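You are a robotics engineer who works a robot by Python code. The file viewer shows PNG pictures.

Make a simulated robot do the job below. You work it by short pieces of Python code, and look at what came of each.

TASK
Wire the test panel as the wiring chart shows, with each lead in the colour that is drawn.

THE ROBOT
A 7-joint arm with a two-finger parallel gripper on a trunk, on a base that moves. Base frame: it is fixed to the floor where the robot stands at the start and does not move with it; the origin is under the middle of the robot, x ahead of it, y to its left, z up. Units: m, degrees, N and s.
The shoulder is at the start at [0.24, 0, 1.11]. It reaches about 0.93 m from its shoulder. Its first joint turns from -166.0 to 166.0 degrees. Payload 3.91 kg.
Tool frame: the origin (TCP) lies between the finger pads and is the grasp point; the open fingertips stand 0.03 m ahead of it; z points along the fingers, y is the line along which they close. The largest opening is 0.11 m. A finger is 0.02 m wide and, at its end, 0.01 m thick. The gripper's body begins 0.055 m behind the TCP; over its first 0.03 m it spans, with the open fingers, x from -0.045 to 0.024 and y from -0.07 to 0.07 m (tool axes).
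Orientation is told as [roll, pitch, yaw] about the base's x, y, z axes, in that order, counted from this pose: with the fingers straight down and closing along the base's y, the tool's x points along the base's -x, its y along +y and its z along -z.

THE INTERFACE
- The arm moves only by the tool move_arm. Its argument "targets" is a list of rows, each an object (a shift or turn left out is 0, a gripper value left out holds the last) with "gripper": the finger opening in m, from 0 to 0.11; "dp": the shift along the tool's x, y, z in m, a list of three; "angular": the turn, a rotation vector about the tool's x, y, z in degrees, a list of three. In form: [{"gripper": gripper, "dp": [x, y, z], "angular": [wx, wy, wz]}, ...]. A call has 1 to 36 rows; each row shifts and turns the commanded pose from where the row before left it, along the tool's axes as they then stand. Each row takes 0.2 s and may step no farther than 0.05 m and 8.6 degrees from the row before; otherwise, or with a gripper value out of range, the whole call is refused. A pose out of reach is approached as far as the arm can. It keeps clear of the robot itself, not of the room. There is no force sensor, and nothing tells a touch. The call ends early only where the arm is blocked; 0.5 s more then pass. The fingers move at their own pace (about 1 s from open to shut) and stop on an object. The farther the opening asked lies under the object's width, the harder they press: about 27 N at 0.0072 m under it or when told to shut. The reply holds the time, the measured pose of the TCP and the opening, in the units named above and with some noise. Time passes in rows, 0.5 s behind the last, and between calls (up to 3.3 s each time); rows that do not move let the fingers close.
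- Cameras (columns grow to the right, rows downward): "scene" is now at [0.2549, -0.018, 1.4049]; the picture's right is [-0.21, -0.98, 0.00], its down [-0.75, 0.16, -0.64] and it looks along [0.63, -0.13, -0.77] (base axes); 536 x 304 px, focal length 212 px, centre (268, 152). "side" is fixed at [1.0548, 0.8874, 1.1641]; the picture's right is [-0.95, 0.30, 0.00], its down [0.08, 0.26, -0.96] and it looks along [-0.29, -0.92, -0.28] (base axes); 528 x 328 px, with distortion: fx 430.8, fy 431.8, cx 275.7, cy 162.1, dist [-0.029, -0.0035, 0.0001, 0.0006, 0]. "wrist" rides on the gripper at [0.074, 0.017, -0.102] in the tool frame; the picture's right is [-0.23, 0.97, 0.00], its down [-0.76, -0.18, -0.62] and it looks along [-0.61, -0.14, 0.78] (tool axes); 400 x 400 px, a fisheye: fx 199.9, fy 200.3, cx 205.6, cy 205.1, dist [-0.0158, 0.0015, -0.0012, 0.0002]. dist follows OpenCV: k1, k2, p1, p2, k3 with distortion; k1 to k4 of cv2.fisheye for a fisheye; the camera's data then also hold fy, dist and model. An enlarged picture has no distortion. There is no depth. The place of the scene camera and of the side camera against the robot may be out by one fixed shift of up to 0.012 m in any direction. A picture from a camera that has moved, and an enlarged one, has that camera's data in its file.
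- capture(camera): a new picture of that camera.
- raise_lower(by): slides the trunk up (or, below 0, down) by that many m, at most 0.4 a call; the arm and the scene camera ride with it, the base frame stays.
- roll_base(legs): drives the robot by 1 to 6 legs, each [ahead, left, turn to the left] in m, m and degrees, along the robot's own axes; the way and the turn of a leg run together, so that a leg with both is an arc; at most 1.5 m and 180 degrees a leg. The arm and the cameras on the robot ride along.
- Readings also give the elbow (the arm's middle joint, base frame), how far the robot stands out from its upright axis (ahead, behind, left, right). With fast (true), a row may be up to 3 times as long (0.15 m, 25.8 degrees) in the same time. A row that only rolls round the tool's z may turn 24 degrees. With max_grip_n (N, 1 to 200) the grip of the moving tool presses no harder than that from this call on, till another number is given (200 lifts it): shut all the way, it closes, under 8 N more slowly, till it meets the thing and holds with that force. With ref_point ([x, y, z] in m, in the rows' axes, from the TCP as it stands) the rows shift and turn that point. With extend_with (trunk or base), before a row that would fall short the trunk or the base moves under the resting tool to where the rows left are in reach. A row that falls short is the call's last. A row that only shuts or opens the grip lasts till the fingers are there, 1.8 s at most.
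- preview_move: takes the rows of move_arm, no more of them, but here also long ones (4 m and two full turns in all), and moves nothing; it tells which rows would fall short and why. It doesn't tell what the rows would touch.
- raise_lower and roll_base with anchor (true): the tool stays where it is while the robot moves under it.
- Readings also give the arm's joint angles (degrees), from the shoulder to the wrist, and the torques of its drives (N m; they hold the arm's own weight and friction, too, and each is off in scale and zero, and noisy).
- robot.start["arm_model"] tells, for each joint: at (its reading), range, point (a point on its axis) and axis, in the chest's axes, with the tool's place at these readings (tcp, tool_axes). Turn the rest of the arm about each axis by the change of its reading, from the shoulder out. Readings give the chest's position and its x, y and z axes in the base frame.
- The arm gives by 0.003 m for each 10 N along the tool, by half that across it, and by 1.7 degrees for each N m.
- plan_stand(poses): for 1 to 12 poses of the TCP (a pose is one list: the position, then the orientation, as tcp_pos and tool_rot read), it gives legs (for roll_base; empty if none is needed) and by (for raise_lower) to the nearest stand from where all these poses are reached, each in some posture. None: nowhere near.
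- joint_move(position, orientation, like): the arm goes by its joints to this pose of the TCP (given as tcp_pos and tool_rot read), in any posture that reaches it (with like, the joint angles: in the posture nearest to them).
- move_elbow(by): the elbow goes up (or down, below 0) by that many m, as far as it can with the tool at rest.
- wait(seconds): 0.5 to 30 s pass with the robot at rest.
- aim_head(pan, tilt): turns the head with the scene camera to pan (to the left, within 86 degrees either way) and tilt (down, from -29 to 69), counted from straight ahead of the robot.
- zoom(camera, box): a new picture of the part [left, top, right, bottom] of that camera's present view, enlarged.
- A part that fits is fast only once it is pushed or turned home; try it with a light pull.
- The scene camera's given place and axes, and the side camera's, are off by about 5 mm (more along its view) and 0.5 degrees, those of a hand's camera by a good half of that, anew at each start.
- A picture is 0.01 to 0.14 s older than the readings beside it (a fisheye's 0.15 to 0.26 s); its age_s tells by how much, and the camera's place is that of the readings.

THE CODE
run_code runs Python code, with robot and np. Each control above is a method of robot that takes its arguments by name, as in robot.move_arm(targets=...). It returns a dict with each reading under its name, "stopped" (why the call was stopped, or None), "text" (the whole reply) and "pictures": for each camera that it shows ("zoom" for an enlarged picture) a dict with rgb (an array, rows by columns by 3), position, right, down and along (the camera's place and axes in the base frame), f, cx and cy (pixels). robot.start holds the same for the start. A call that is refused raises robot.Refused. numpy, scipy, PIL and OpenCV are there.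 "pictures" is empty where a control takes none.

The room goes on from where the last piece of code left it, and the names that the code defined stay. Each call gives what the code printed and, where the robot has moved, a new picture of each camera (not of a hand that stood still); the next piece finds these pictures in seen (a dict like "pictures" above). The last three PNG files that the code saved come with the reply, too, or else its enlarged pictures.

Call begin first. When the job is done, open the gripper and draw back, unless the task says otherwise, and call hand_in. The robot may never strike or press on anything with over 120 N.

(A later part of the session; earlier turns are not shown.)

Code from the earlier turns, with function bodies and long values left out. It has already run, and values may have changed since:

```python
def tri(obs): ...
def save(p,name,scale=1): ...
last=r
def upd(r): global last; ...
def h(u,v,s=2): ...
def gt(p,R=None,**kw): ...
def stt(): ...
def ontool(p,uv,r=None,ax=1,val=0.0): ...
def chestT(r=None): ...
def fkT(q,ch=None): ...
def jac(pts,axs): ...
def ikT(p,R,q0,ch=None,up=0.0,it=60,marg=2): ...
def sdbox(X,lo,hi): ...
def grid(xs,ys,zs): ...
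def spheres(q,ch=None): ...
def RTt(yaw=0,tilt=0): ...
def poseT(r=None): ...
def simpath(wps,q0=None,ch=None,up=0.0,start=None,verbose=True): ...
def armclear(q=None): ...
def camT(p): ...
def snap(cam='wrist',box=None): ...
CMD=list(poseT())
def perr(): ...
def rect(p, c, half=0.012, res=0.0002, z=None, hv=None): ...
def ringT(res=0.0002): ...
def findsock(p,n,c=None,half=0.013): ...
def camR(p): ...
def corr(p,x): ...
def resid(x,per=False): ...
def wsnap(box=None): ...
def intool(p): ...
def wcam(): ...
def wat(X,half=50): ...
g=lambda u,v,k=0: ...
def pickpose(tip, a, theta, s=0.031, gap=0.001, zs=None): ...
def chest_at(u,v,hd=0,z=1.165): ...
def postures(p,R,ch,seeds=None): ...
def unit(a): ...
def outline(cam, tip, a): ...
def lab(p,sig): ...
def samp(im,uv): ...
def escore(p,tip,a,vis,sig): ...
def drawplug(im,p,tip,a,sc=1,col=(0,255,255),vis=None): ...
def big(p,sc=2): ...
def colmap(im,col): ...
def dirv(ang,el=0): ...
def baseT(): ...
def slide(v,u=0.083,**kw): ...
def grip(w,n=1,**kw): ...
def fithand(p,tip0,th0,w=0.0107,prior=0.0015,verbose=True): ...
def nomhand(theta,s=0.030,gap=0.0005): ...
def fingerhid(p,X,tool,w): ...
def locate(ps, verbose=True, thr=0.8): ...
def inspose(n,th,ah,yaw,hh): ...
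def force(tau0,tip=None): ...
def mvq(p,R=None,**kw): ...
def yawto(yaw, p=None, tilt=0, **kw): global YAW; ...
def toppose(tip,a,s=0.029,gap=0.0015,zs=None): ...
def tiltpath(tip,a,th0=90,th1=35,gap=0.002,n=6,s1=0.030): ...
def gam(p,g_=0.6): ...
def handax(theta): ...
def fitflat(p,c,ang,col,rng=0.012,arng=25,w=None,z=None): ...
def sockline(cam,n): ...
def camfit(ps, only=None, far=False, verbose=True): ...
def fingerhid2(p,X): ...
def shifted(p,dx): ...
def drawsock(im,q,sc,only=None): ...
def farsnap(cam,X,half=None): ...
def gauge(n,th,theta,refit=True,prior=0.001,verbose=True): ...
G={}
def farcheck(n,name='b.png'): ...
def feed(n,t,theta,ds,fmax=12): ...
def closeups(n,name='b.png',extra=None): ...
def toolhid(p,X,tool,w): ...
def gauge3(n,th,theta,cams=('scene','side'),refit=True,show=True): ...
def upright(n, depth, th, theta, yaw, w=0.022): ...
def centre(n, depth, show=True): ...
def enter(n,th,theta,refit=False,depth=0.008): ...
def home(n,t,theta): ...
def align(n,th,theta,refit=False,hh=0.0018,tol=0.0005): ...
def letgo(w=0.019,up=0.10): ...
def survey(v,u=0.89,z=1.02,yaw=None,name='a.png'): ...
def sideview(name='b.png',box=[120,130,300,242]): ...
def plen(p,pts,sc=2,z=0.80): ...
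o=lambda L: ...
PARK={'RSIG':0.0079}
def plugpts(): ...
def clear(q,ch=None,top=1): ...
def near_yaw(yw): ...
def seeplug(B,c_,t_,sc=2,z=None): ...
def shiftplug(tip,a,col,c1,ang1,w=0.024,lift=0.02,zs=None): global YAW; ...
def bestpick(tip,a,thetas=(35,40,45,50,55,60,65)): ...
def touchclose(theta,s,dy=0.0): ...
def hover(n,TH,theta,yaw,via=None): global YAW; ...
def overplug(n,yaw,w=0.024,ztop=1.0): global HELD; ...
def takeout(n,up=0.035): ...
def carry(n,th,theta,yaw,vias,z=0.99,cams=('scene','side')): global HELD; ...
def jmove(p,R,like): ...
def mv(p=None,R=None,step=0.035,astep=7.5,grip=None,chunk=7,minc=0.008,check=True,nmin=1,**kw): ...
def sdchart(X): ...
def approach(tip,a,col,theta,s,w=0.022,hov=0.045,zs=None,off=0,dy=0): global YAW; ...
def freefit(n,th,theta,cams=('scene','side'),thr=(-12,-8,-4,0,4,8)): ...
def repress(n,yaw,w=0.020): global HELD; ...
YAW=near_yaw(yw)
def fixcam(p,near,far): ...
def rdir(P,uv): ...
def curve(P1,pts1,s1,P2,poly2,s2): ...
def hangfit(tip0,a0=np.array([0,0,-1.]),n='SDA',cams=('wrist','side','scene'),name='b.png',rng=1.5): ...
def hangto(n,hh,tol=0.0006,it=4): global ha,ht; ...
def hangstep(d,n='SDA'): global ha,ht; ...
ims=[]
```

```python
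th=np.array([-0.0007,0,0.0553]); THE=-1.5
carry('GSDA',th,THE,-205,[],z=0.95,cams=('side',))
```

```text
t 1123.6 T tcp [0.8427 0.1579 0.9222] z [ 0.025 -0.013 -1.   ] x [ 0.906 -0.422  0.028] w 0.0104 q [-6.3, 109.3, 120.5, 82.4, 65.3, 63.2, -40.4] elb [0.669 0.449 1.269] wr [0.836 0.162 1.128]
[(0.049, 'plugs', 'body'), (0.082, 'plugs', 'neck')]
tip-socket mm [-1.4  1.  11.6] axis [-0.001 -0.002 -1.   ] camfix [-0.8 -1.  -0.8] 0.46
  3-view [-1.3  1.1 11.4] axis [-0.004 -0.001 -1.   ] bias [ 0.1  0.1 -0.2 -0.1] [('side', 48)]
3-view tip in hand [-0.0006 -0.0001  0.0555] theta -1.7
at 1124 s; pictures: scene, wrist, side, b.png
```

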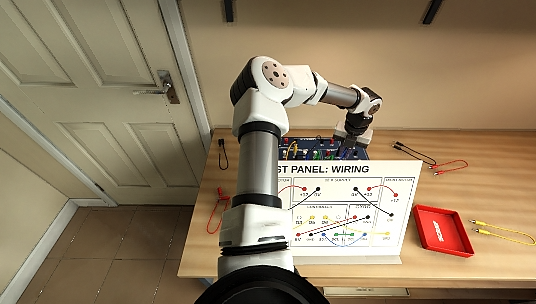

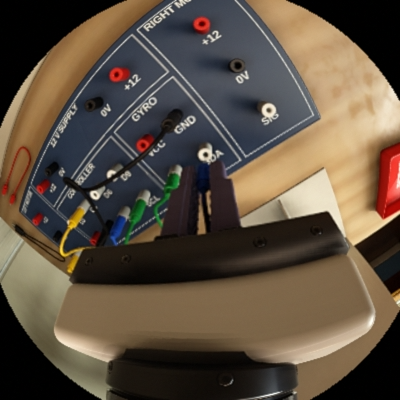

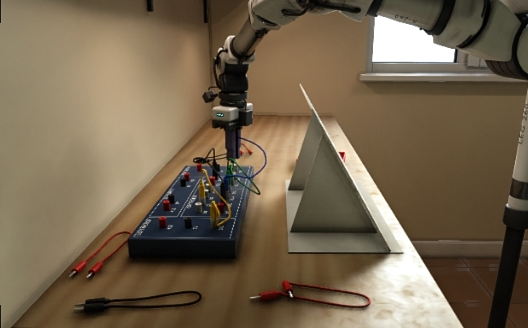

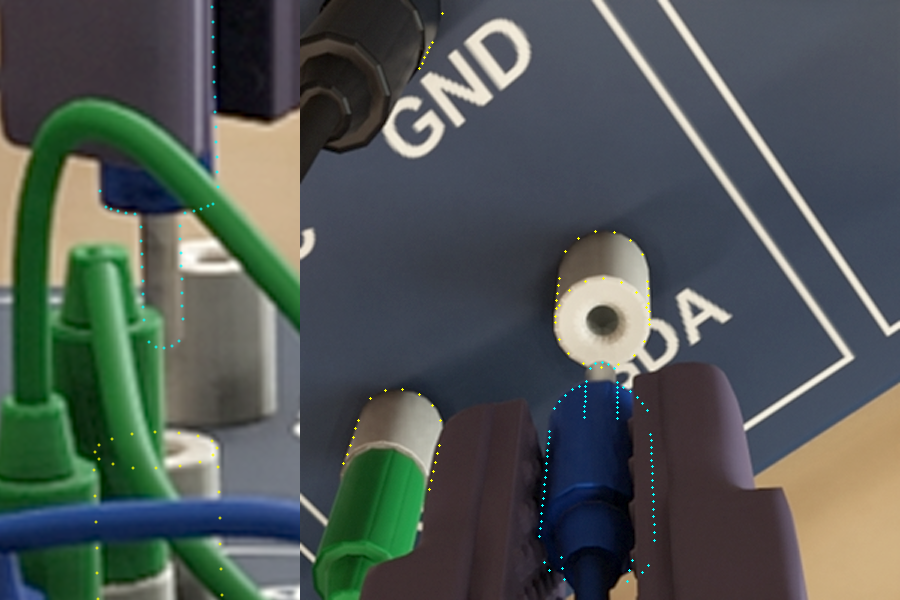

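```python
t,e=enter('GSDA',th,THE); e=home('GSDA',t,THE)
letgo(0.023,0.11); upd(robot.wait(seconds=0.5))
save(gam(big(snap('side',[165,145,275,225]),1.5),0.8),'c.png')
yawto(-180,[0.88,0.26,1.04],tilt=-8); upd(robot.wait(seconds=0.5))
B=wat(np.array([0.86,0.25,0.87]),70); save(gam(big(B,2),0.75),'b.png')
```

```text
tip-socket mm [-1.4  1.  11.8] axis [-0.001 -0.002 -1.   ] camfix [-0.8 -1.  -0.8] 0.46
tip-socket mm [ 0.1 -0.3  3.3] axis [-0.001 -0.002 -1.   ] camfix [ 0.5  0.  -2.4] 0.44
tip-socket mm [0.4 1.8 0.1] axis [-0.    -0.003 -1.   ] camfix [-0.6 -0.1 -1.5] 0.44
tip-socket mm [ 0.2 -0.6  1.9] axis [-0.001 -0.002 -1.   ] camfix [ 0.2  0.1 -1.5] 0.45
enter  1:[-0.  0.  1.] 3:[-1.  1.  1.] 5:[-1.  1.  3.]
tip-socket mm [-0.2 -0.1 -4.1] axis [ 0.001 -0.001 -1.   ] camfix [-0.7 -1.4 -1.4] 0.44
tip-socket mm [-0.1 -0.1 -8.7] axis [-0.002 -0.004 -1.   ] camfix [ 1.1 -0.5 -0.2] 0.43
home  11:5 13:6 15:9 17:8 19:8 21:12 23:14
tip-socket mm [ -0.1  -0.3 -15.4] axis [ 0.001 -0.    -1.   ] camfix [-0.5 -1.4 -0.6] 0.44
tip-socket mm [ -0.1  -0.3 -15.4] axis [-0.     0.002 -1.   ] camfix [-0.5 -1.4 -0.6] 0.44
light pull -1.1 N, moved 0.0 mm
tip-socket mm [ -0.1  -0.3 -15.4] axis [ 0.001  0.001 -1.   ] camfix [-0.5 -1.4 -0.6] 0.43
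0.0225
at 1147 s; pictures: scene, wrist, side, a.png, c.png, b.png
```

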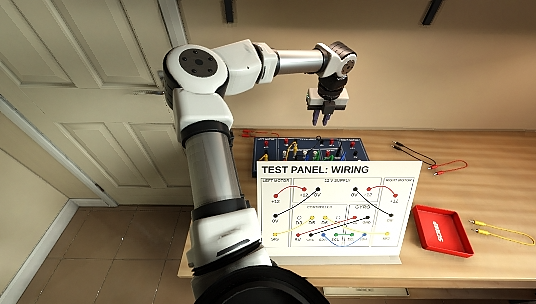

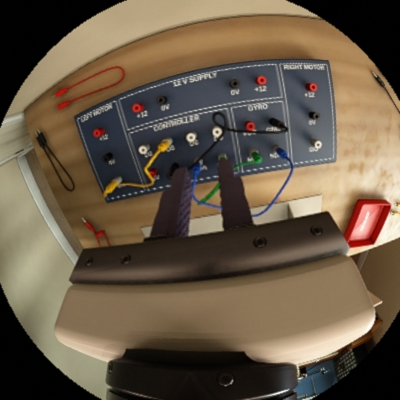

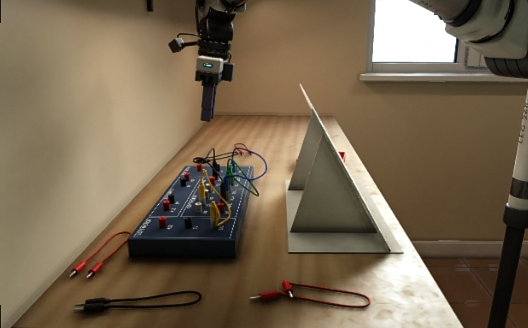

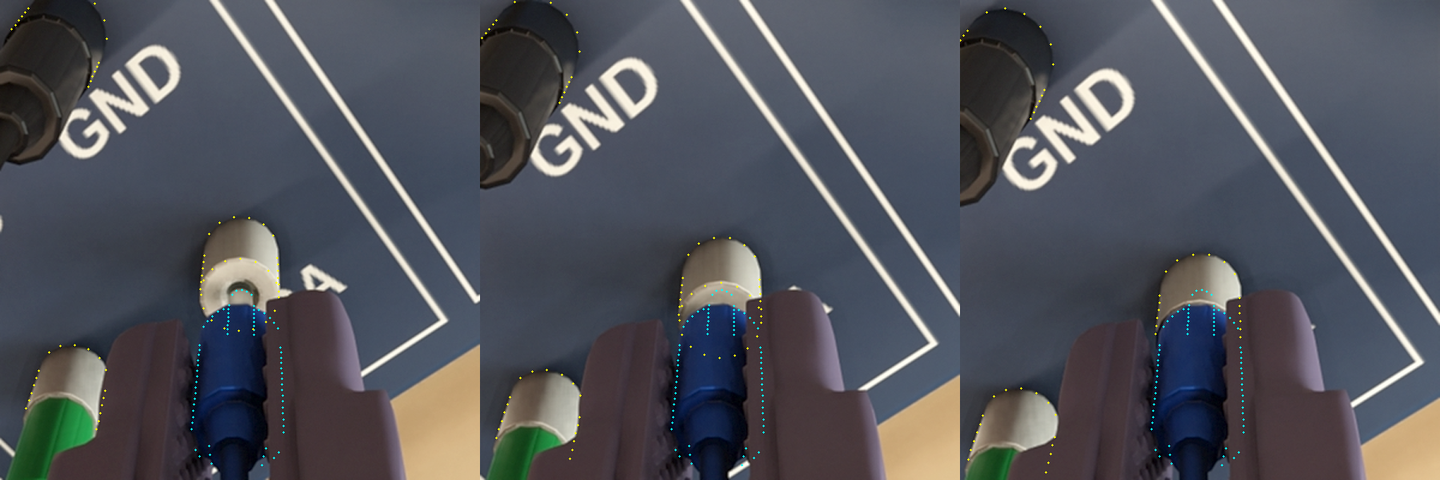

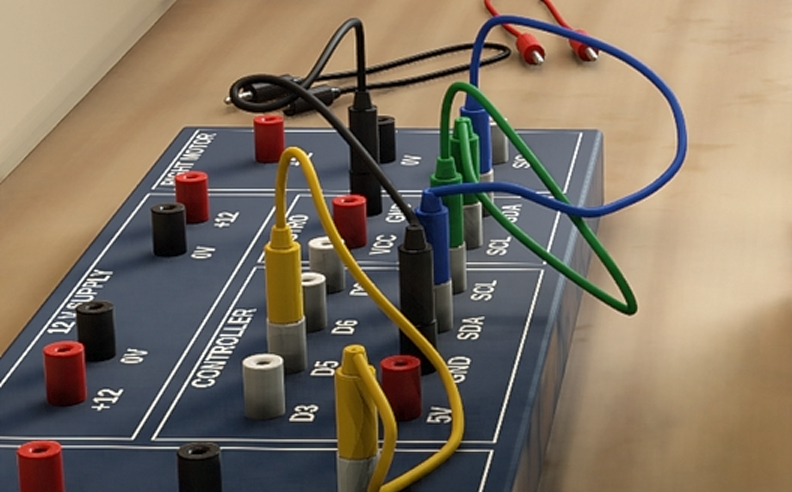

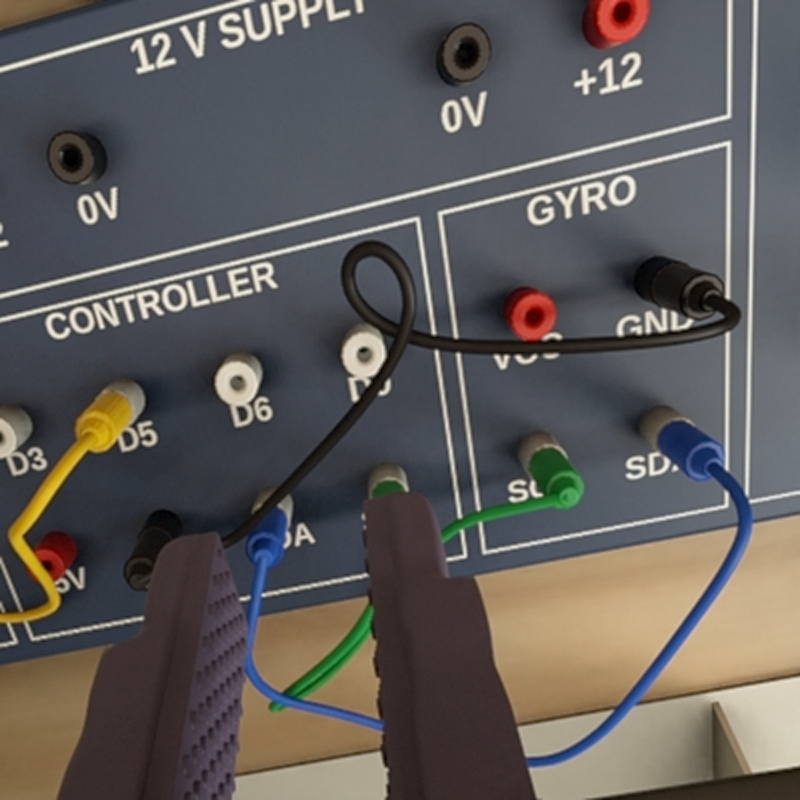

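```python
yawto(-200,[0.86,0.45,1.04]); yawto(-200,[0.72,0.60,1.0]); mv([0.70,0.61,0.93]); upd(robot.wait(seconds=0.5)); stt()
B=wat(np.array([0.73,0.615,0.804]),70); save(gam(big(B,2),0.75),'b.png'); sideview('c.png',[230,260,390,328])
```

```text
t 1151.7 T tcp [0.6987 0.6124 0.93  ] z [-0.001 -0.003 -1.   ] x [ 0.94 -0.34  0.  ] w 0.0225 q [-82.8, 103.3, 102.9, 121.0, 84.7, 72.1, -16.2] elb [0.4   0.787 1.242] wr [0.699 0.614 1.134]
at 1152 s; pictures: scene, wrist, side, b.png, c.png
```

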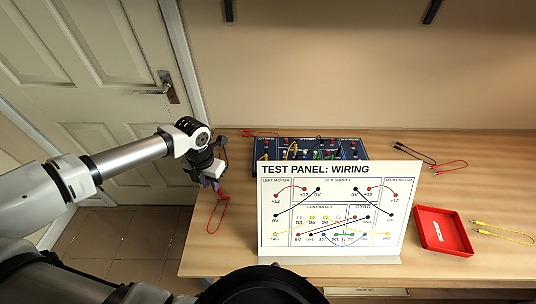

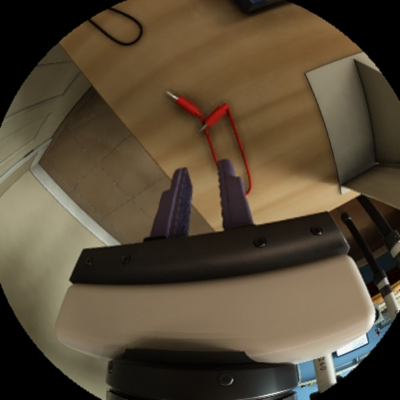

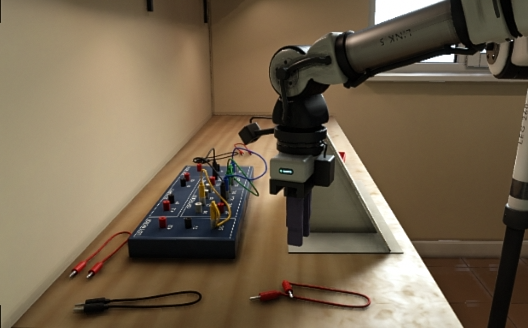

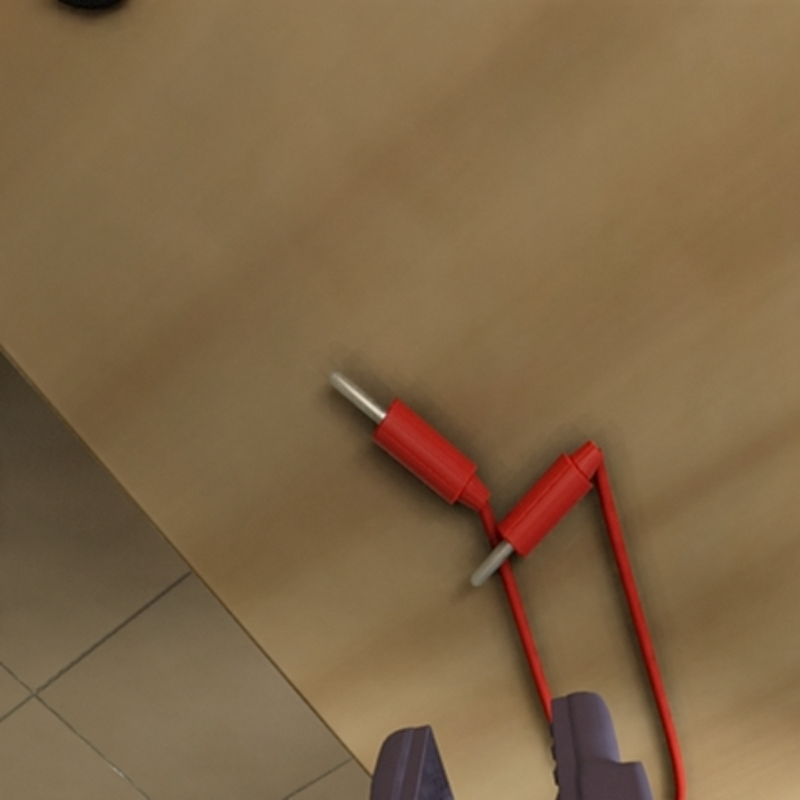

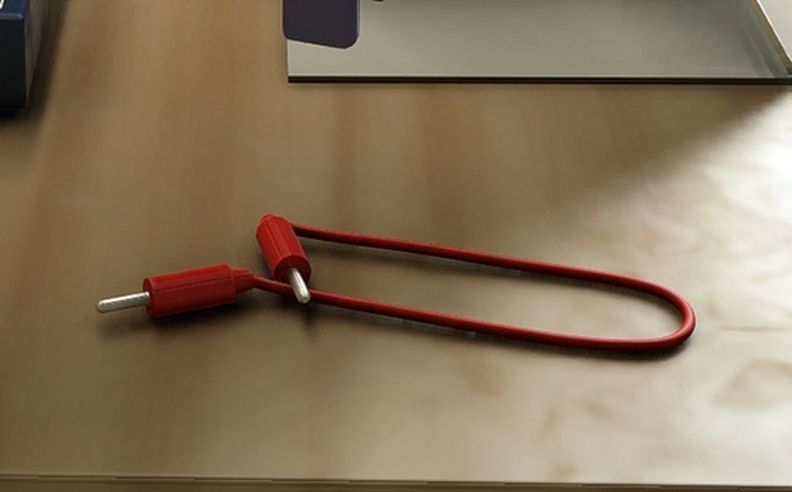

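```python
tip,a=seeplug(B,(425,450),(332,374)); bestpick(tip,a,(40,45,50,55))
THE=50; S_=0.033
pp,Rp,yw=pickpose(tip,a,THE,s=S_); yawto(near_yaw(yw),pp+[0,0,0.10])
tip,a,ok=approach(tip,a,'r',THE,S_,0.022); assert ok
```

```text
plug at [0.743  0.6079 0.804 ] heading 20
40 -160 (0.036, 'chart', 'body') err 0.068 lim 0 [-103.   70.  112.  135.  164.   67.  -70.]
45 -160 (0.031, 'chart', 'wrist') err 0.021 lim 0 [-94.  78. 119. 133. 164.  65. -82.]
50 -160 (0.031, 'chart', 'wrist') err 0.000 lim 0 [ -66.  110.  139.  132.  164.   52. -125.]
55 -160 (0.036, 'chart', 'wrist') err 0.000 lim 3 [ -59.  117.  144.  131.  159.   44. -130.]
fitflat edge 0.37 tip [0.7693 0.6181 0.804 ] ang 19.0
fitflat edge 0.37 tip [0.7696 0.6185 0.804 ] ang 19.0
force [ 0.4 -0.8  2.5] (array([0.7, 1.5, 1. ]), array([-0.08, -0.24,  0.09]))
fitflat edge 0.35 tip [0.7708 0.618  0.804 ] ang 19.0
grasp point off mm [-1.9  2.   1.8] deg 0.1
at 1158 s; pictures: scene, wrist, side, a.png
```

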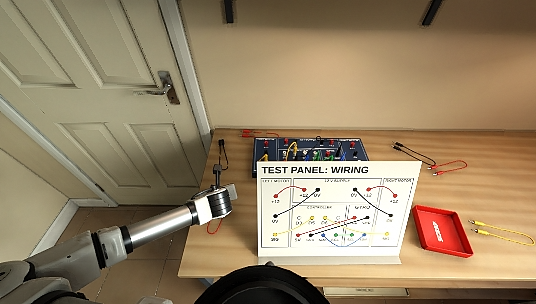

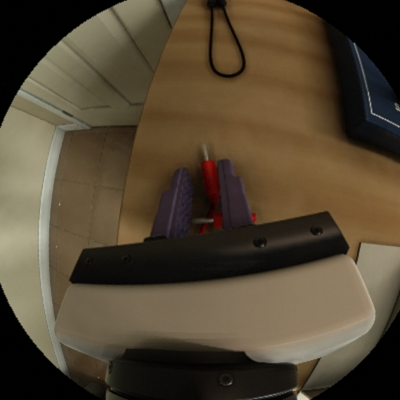

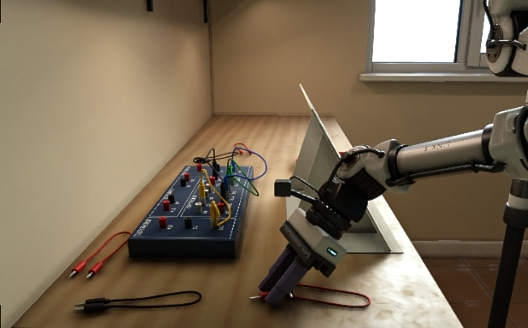

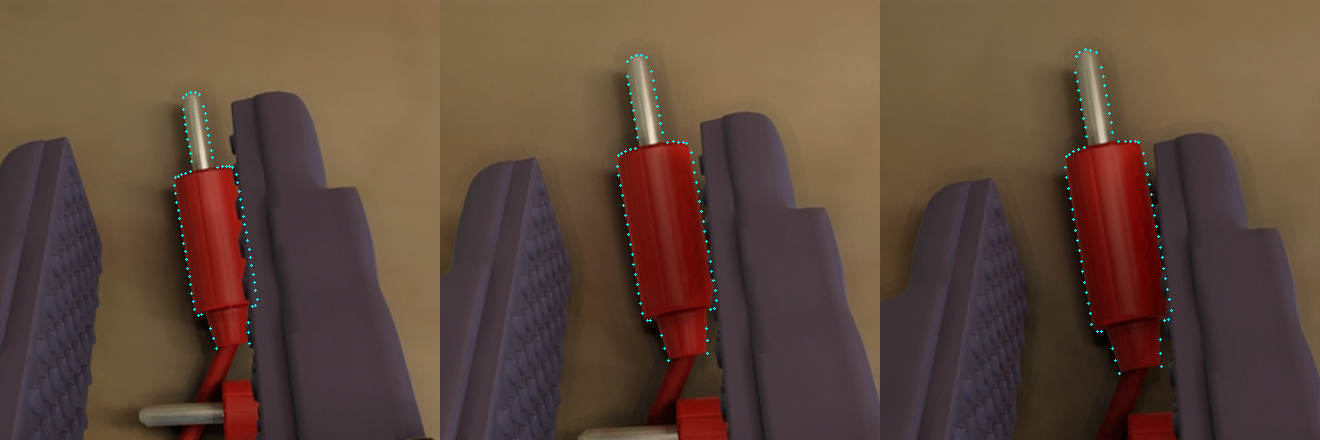

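```python
TH=touchclose(THE,S_,G['dy']); stt()
mv([0.74,0.60,0.98],RTt(YAW,-25),step=0.02); upd(robot.wait(seconds=0.5)); sideview('a.png',[220,150,400,328])
```

```text
touch  -1.1 0.2 4.8 w 0.0107 0.0107
fithand 0.329 [ 0.91  0.16 -0.26 -0.12 -0.14] tip [ 0.0194 -0.0002  0.0477] theta 49.5
fithand 0.352 [ 1.01 -0.17  0.16 -0.01 -0.1 ] tip [ 0.0196 -0.0001  0.0477] theta 50.3
w 0.0107
TH [0.0195 0.     0.0476] slide mm 0.9
t 1164.0 T tcp [0.7271 0.6039 0.8778] z [ 0.607  0.203 -0.768] x [0.729 0.244 0.64 ] w 0.0107 q [-79.2, 107.4, 125.1, 136.2, 153.7, 53.7, -105.8] elb [0.415 0.781 1.254] wr [0.603 0.563 1.034]
at 1167 s; pictures: scene, wrist, side, c.png, a.png
```

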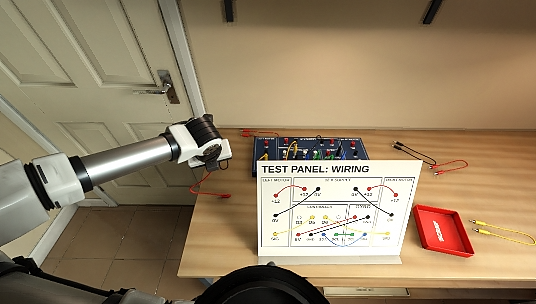

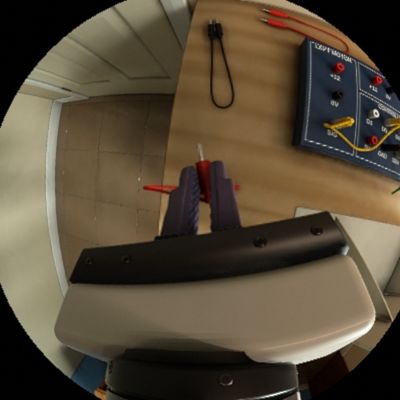

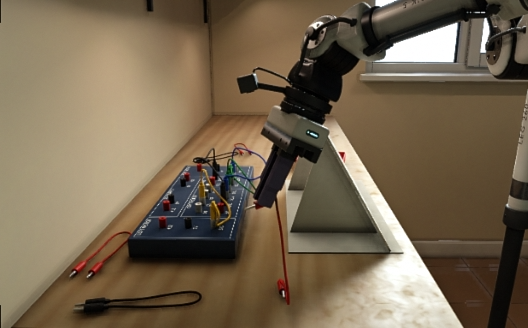

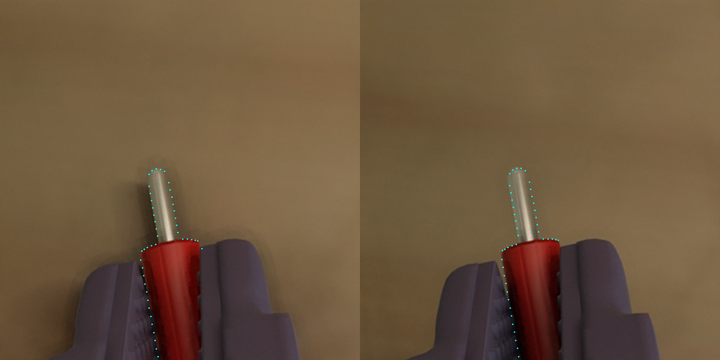

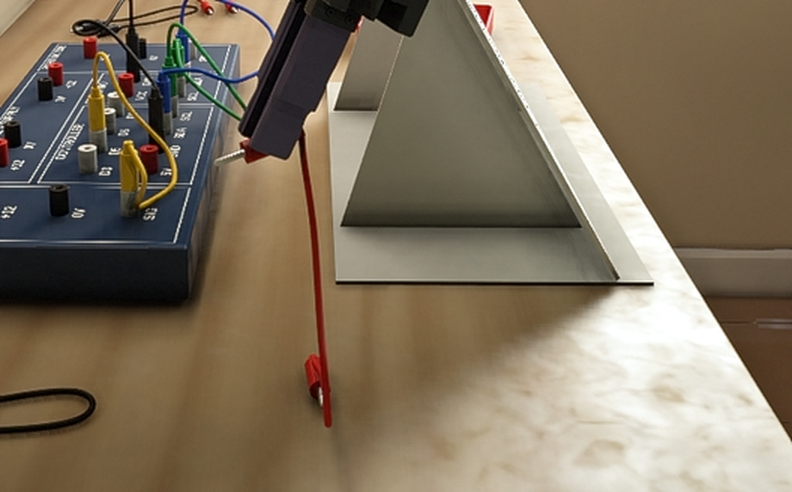

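```python
A=gam(snap('scene',[180,150,260,220]),0.8)
mv([0.735,0.59,1.08],RTt(YAW,-10),step=0.02); upd(robot.wait(seconds=0.5)); B=gam(snap('scene',[180,150,260,220]),0.8)
mv([0.73,0.58,1.17],RTt(YAW,0),step=0.02); upd(robot.wait(seconds=1)); C=gam(snap('scene',[180,150,260,220]),0.8)
save(np.hstack([A,B,C]),'b.png',0.9); sideview('a.png',[220,180,400,328])
```

```text
pose err mm [-2.8  5.3 -1.8] deg [-0.03 -0.22 -0.18]
at 1173 s; pictures: scene, wrist, side, b.png, a.png
```

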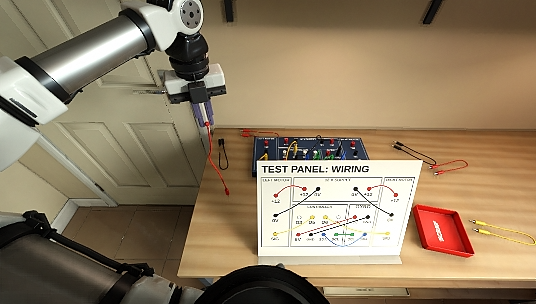

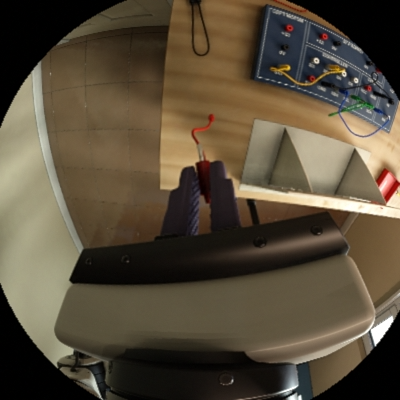

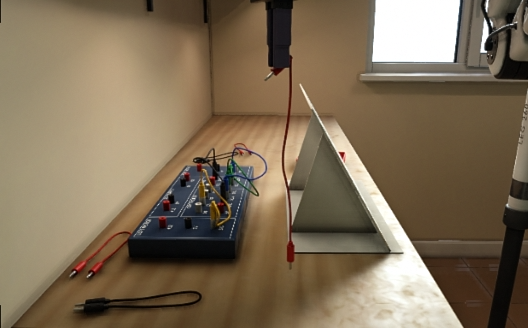

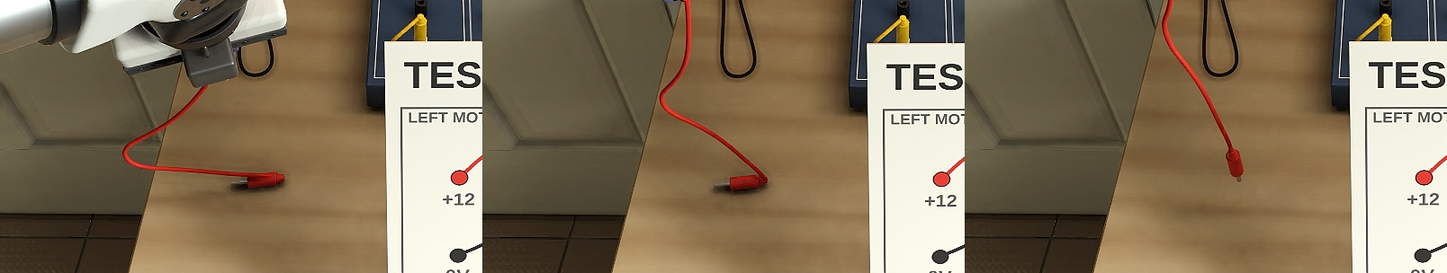

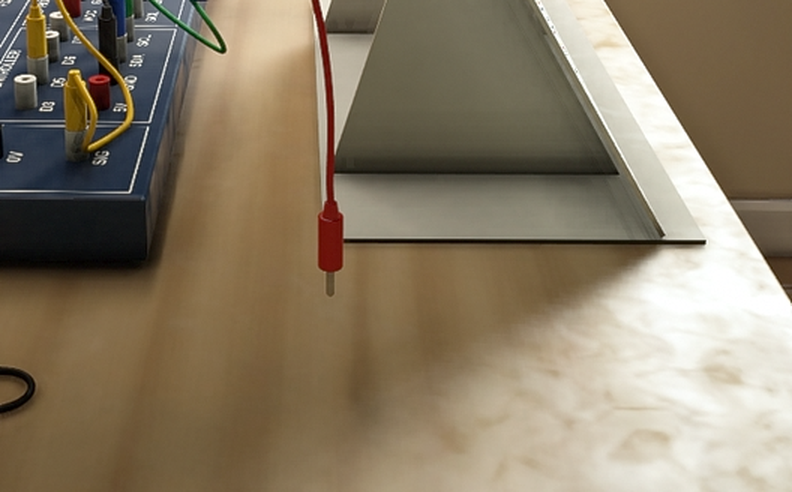

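```python
yawto(-90,[0.72,0.60,1.17],tilt=10); mv([0.82,0.61,1.14],RTt(-90,50)); upd(robot.wait(seconds=1.5)); stt(); print(clear(last['joint angles'],top=2))
S1=snap('side',[150,160,330,300]); S2=snap('scene',[170,90,280,200]); save(gam(big(S1,1.5),0.8),'a.png'); save(gam(big(S2,1.5),0.8),'b.png')
```

```text
t 1178.6 T tcp [0.8202 0.611  1.1395] z [-0.001 -0.767 -0.641] x [ 0.001  0.641 -0.767] w 0.0107 q [-71.6, 92.1, 76.8, 77.6, 40.9, 93.8, -104.2] elb [0.468 0.772 1.189] wr [0.82  0.768 1.27 ]
[(0.078, 'shelf', 'wrist'), (0.181, 'br1', 'body')]
at 1179 s; pictures: scene, wrist, side, a.png, b.png
```

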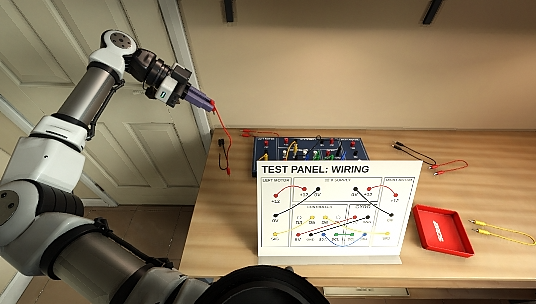

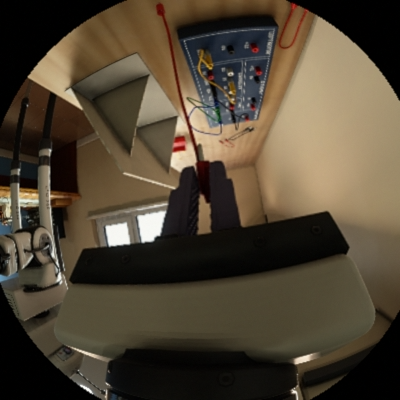

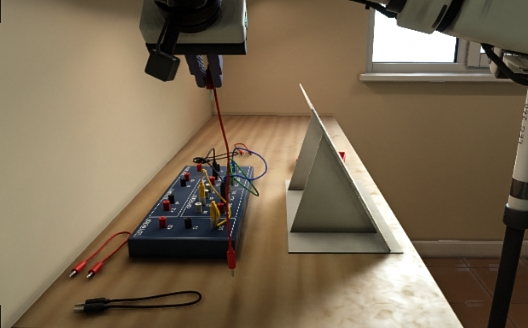

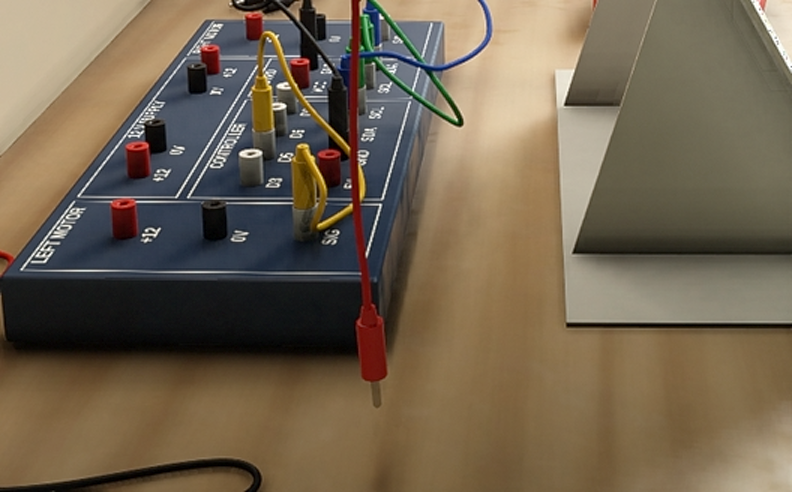

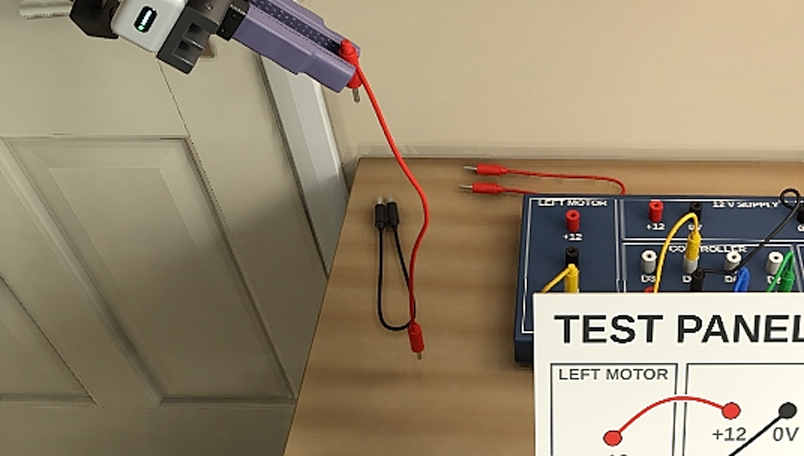

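```python
Sc1=fixcam(S1,['L12','L0V','D3','S12L','S0L','VCC'],True); Sc2=fixcam(S2,['L12','L0V','D3','S12L','S0L'],True)
X,r=tri([(Sc1,h(377,406,1.5)),(Sc2,h(420,358,1.5))]); print(X,r,X-poseT()[0])
off=X-poseT()[0]
land=np.array([0.875,0.578,0.799])
mv(land-off+[0,0,0.015],step=0.012); upd(robot.wait(seconds=1.0))
mv(land-off+[0,0,-0.004],step=0.006); p=CMD[0].copy(); print(p)
mv(p+[0,-0.03,-0.015],step=0.008); mv(p+[0,-0.06,-0.05],step=0.01); upd(robot.wait(seconds=0.5))
save(gam(big(snap('side',[120,180,300,328]),1.5),0.8),'a.png'); save(gam(big(snap('scene',[190,100,300,200]),1.5),0.8),'b.png')
```

```text
camfix [ 0.4  2.9 11.4] 0.47
camfix [-5.8 -8.7  7.2] 0.49
[0.7977 0.578  0.8186] [0.0012, 0.0012] [-0.0225 -0.033  -0.3209]
[0.8975 0.611  1.1159]
at 1190 s; pictures: scene, wrist, side, a.png, b.png
```

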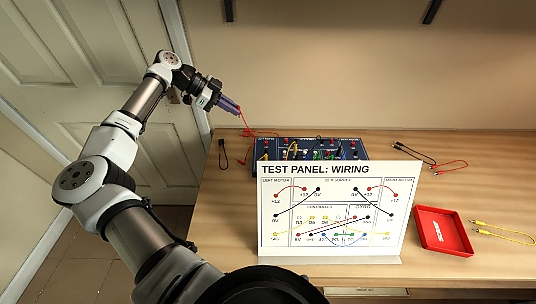

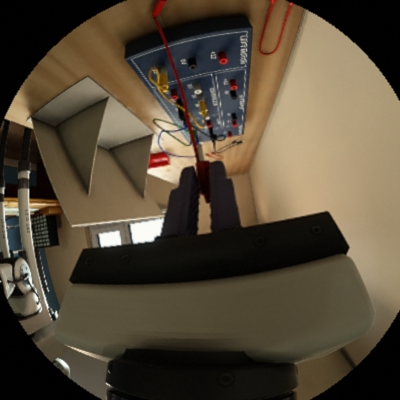

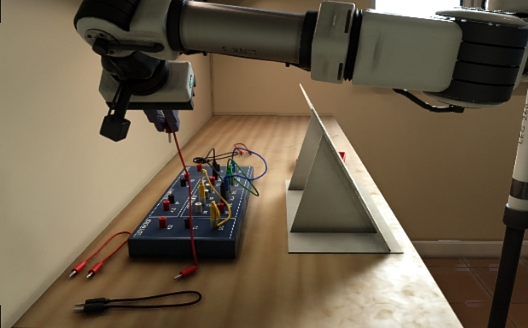

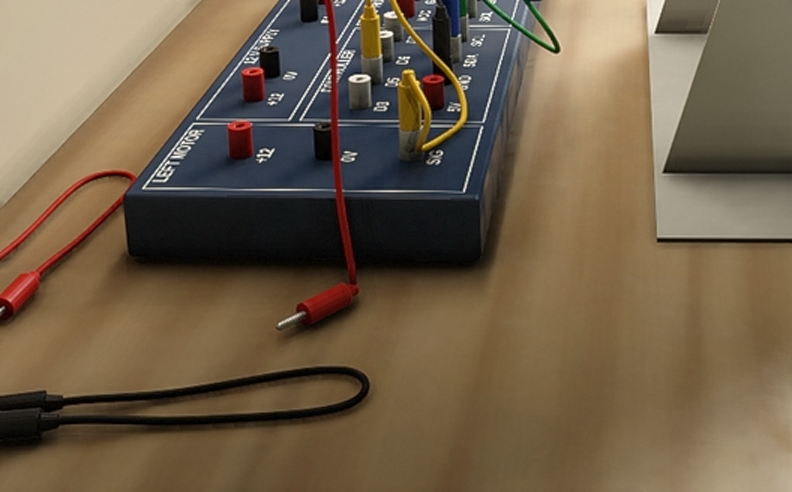

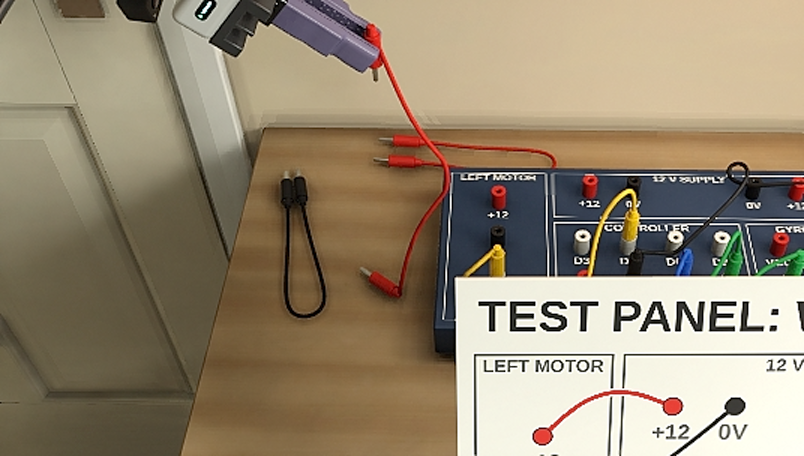

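```python
pi,Ri=inspose('L0V',TH,handax(THE),-90,0.012)
mv([0.905,0.51,0.99],Ri,step=0.02); mv(pi+[0,0.005,0.03],Ri,step=0.02); mv(pi,Ri,step=0.015); stt(); print(clear(last['joint angles'],top=2))
e,t,a,im=gauge3('L0V',TH,THE,refit=False)
print('3-view tip in hand',G['Rt'].T@(G['tipw']-G['Pt']),'theta %.1f'%np.degrees(np.arcsin((G['Rt'].T@G['axw'])[0])))
sideview('c.png',[60,150,300,320])
```

```text
t 1196.7 T tcp [0.8965 0.4671 0.9103] z [-0.001 -0.768 -0.64 ] x [ 0.001  0.64  -0.768] w 0.0107 q [-55.9, 74.9, 89.9, 74.4, 55.2, 72.8, -99.5] elb [0.548 0.708 1.072] wr [0.896 0.625 1.042]
[(0.062, 'plugs', 'body'), (0.095, 'panel', 'body')]
tip-socket mm [-0.4  3.4  7.9] axis [ 0.    -0.003 -1.   ] camfix [-1.   2.6 -2. ] 0.44
  3-view [-0.6  2.7  7.7] axis [ 0.     0.028 -1.   ] bias [-0.1 -0.7 -0.2  0.9] [('scene', 35), ('side', 39)]
3-view tip in hand [ 0.0193 -0.0001  0.0482] theta 51.8
at 1197 s; pictures: scene, wrist, side, b.png, c.png
```

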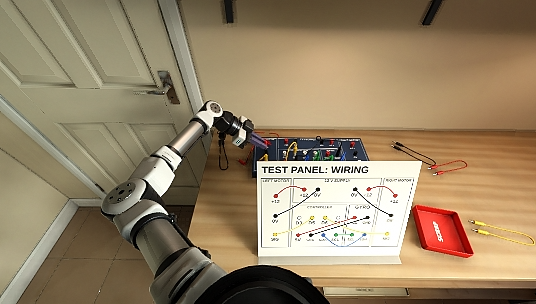

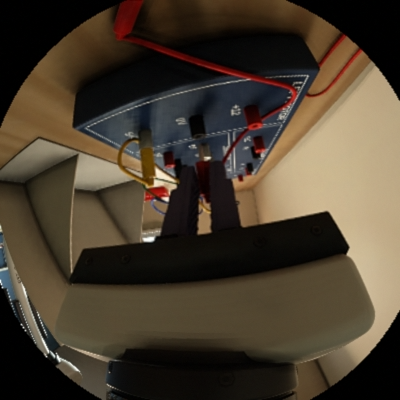

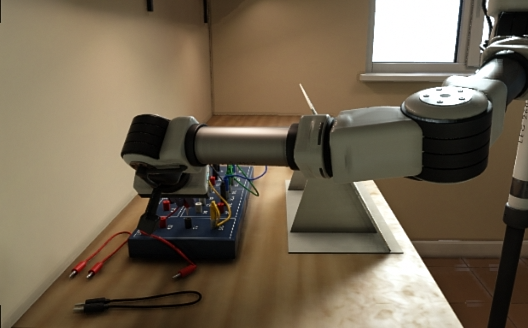

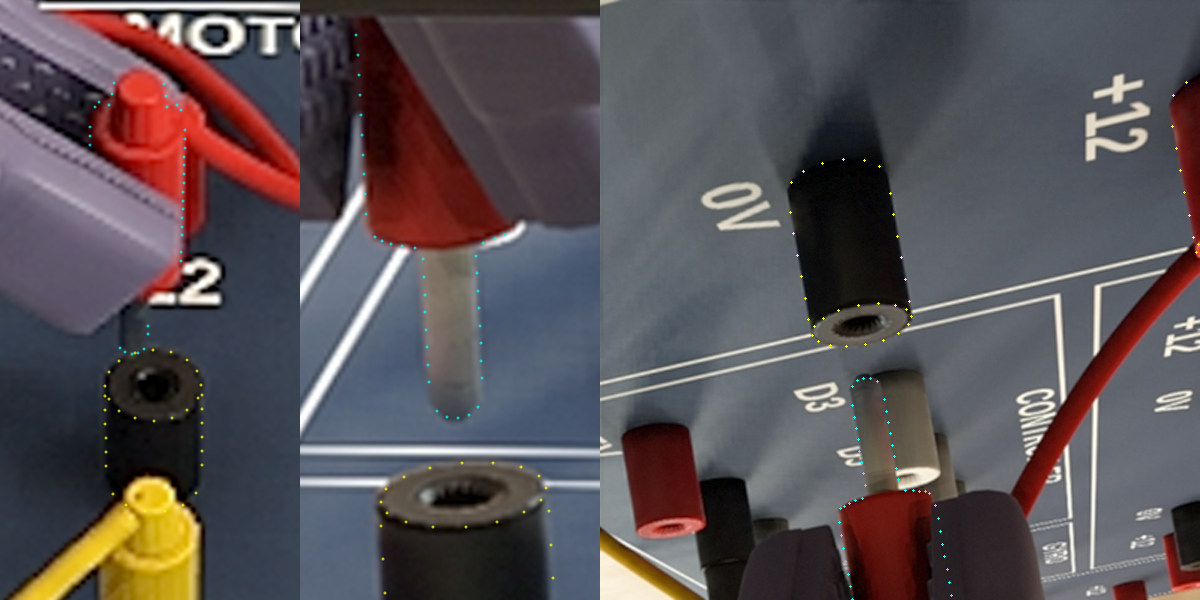

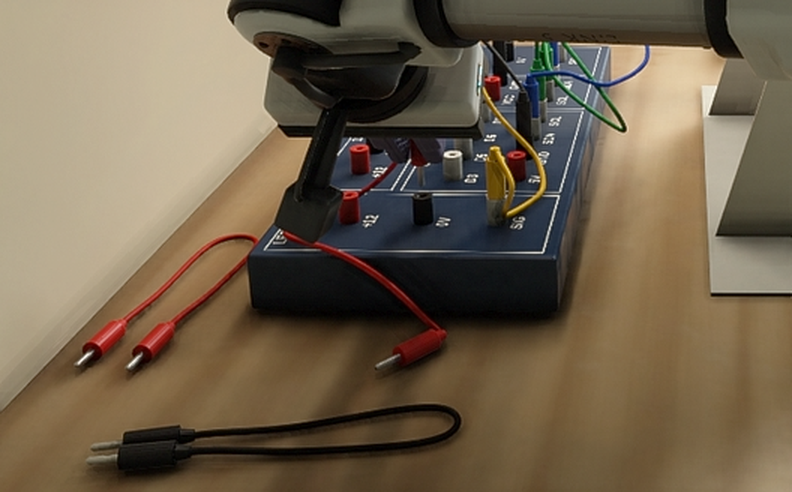

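```python
TH=np.array([0.0194,0,0.048]); t,e=enter('L0V',TH,THE); PARK['L0V']=-e[2]; print(PARK)
letgo(0.023,0.10)
yawto(-130,[0.86,0.52,1.0],tilt=0); upd(robot.wait(seconds=0.5))
B=wat(np.array([0.90,0.51,0.82]),70); save(gam(big(B,2),0.8),'b.png'); sideview('c.png',[100,170,260,300])
```

```text
tip-socket mm [-0.4  3.2  8. ] axis [ 0.    -0.003 -1.   ] camfix [-1.1  2.8 -1.8] 0.44
tip-socket mm [-0.3  0.5  3.1] axis [ 0.002 -0.003 -1.   ] camfix [ 0.3  3.  -1.6] 0.43
tip-socket mm [-0.2  0.3  2.8] axis [ 0.002 -0.003 -1.   ] camfix [ 0.3  2.8 -1.5] 0.43
enter  1:[-0.  0.  0.] 3:[0. 1. 1.] 5:[-2.  2.  2.]
tip-socket mm [ 0.2  0.7 -2.8] axis [-0.002 -0.003 -1.   ] camfix [-0.2  2.  -1. ] 0.43
tip-socket mm [ 0.3  0.8 -6.1] axis [-0.    -0.003 -1.   ] camfix [ 0.4  2.4 -1. ] 0.44
tip-socket mm [ 0.2  0.6 -7.8] axis [ 0.001 -0.006 -1.   ] camfix [ 1.   2.3 -1.3] 0.44
{'L0V': np.float64(0.007789977298160777)}
0.0227
at 1212 s; pictures: scene, wrist, side, a.png, b.png, c.png
```

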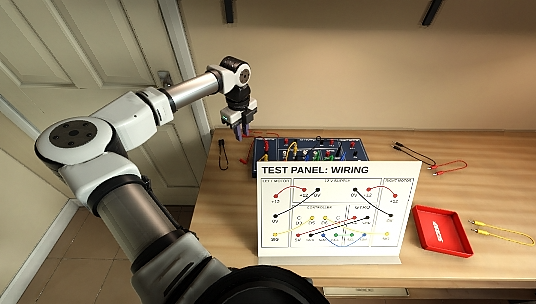

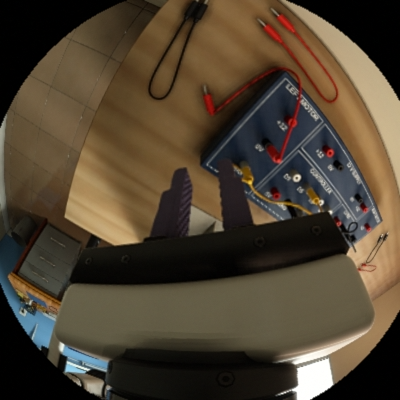

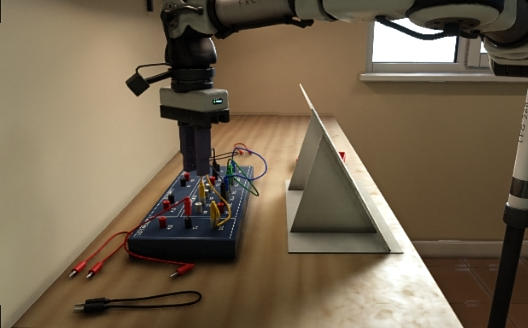

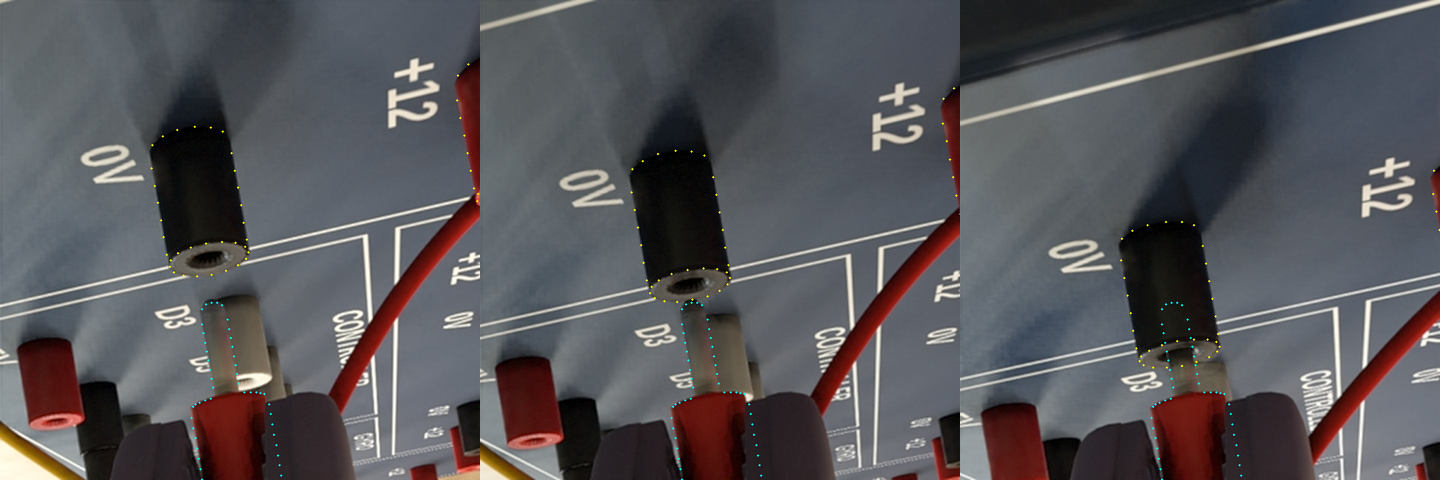

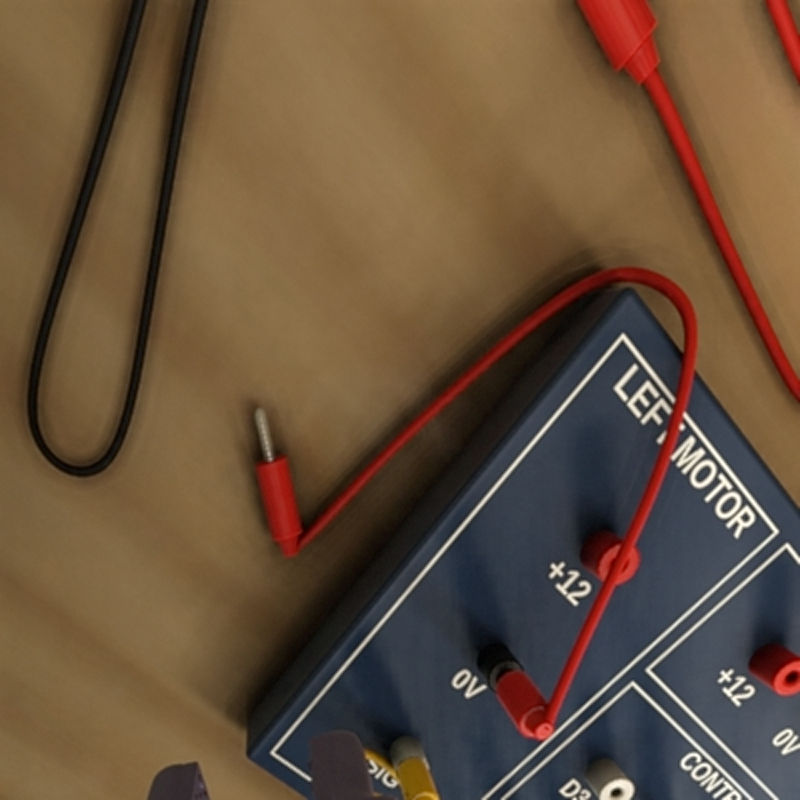

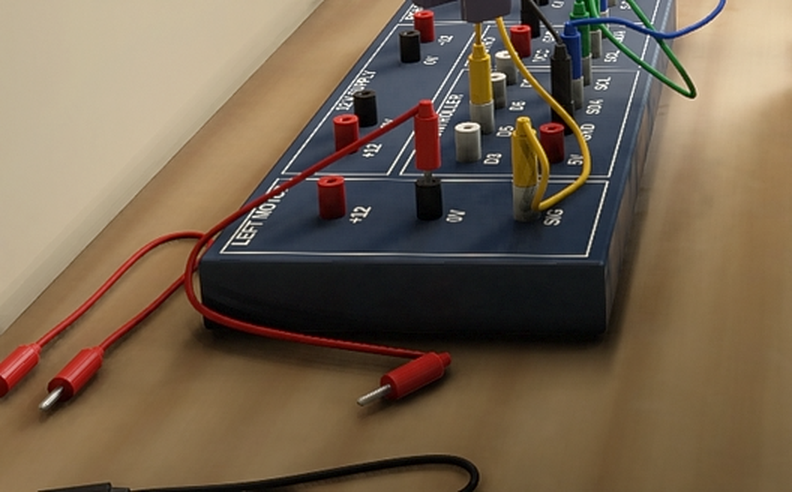

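```python
tip,a=seeplug(B,(279,499),(259,408)); bestpick(tip,a,(55,60,65,70))
for off in (-10,-20): print(off); bestpick(tip,dirv(np.degrees(np.arctan2(a[1],a[0]))+off),(60,65))
```

```text
plug at [0.8843 0.5357 0.804 ] heading 51
55 -129 (-0.009, 'plugs', 'neck') err 0.000 lim 0 [ -26.  114.  147.  101.  110.   51. -135.]
60 -129 (-0.006, 'plugs', 'body') err 0.000 lim 0 [ -27.  115.  147.  100.  104.   47. -129.]
65 -129 (-0.006, 'plugs', 'body') err 0.000 lim 0 [ -28.  115.  147.   98.   96.   43. -121.]
70 -129 (-0.001, 'plugs', 'body') err 0.000 lim 0 [ -29.  115.  147.   96.   86.   41. -111.]
-10
60 -139 (0.004, 'plugs', 'body') err 0.000 lim 0 [ -30.  116.  147.  104.  111.   42. -125.]
65 -139 (0.009, 'plugs', 'body') err 0.000 lim 0 [ -30.  116.  147.  101.  102.   39. -116.]
-20
60 -149 (-0.003, 'plugs', 'body') err 0.000 lim 0 [ -33.  116.  147.  106.  119.   38. -121.]
65 -149 (0.001, 'plugs', 'body') err 0.000 lim 0 [ -33.  117.  147.  104.  107.   34. -110.]
at 1212 s; pictures: none, as the robot has not moved
```

```python
tip,a=shiftplug(tip,a,'r',[0.872,0.568],97,w=0.02,lift=0.008); sideview('c.png',[100,170,260,310]); bestpick(tip,a,(60,65,70))
```

```text
fitflat edge 0.45 tip [0.9038 0.5583 0.804 ] ang 51.6
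w 0.0108
fitflat edge 0.44 tip [0.8684 0.5977 0.804 ] ang 99.8
60 -80 (0.004, 'plugs', 'neck') err 0.000 lim 0 [ -23.  110.  147.   81.   74.   65. -144.]
65 -80 (0.019, 'plugs', 'neck') err 0.000 lim 0 [ -25.  111.  147.   83.   71.   61. -141.]
70 -80 (0.029, 'panel', 'body') err 0.000 lim 3 [ -29.  111.  144.   84.   70.   58. -139.]
at 1224 s; pictures: scene, wrist, side, a.png, c.png
```

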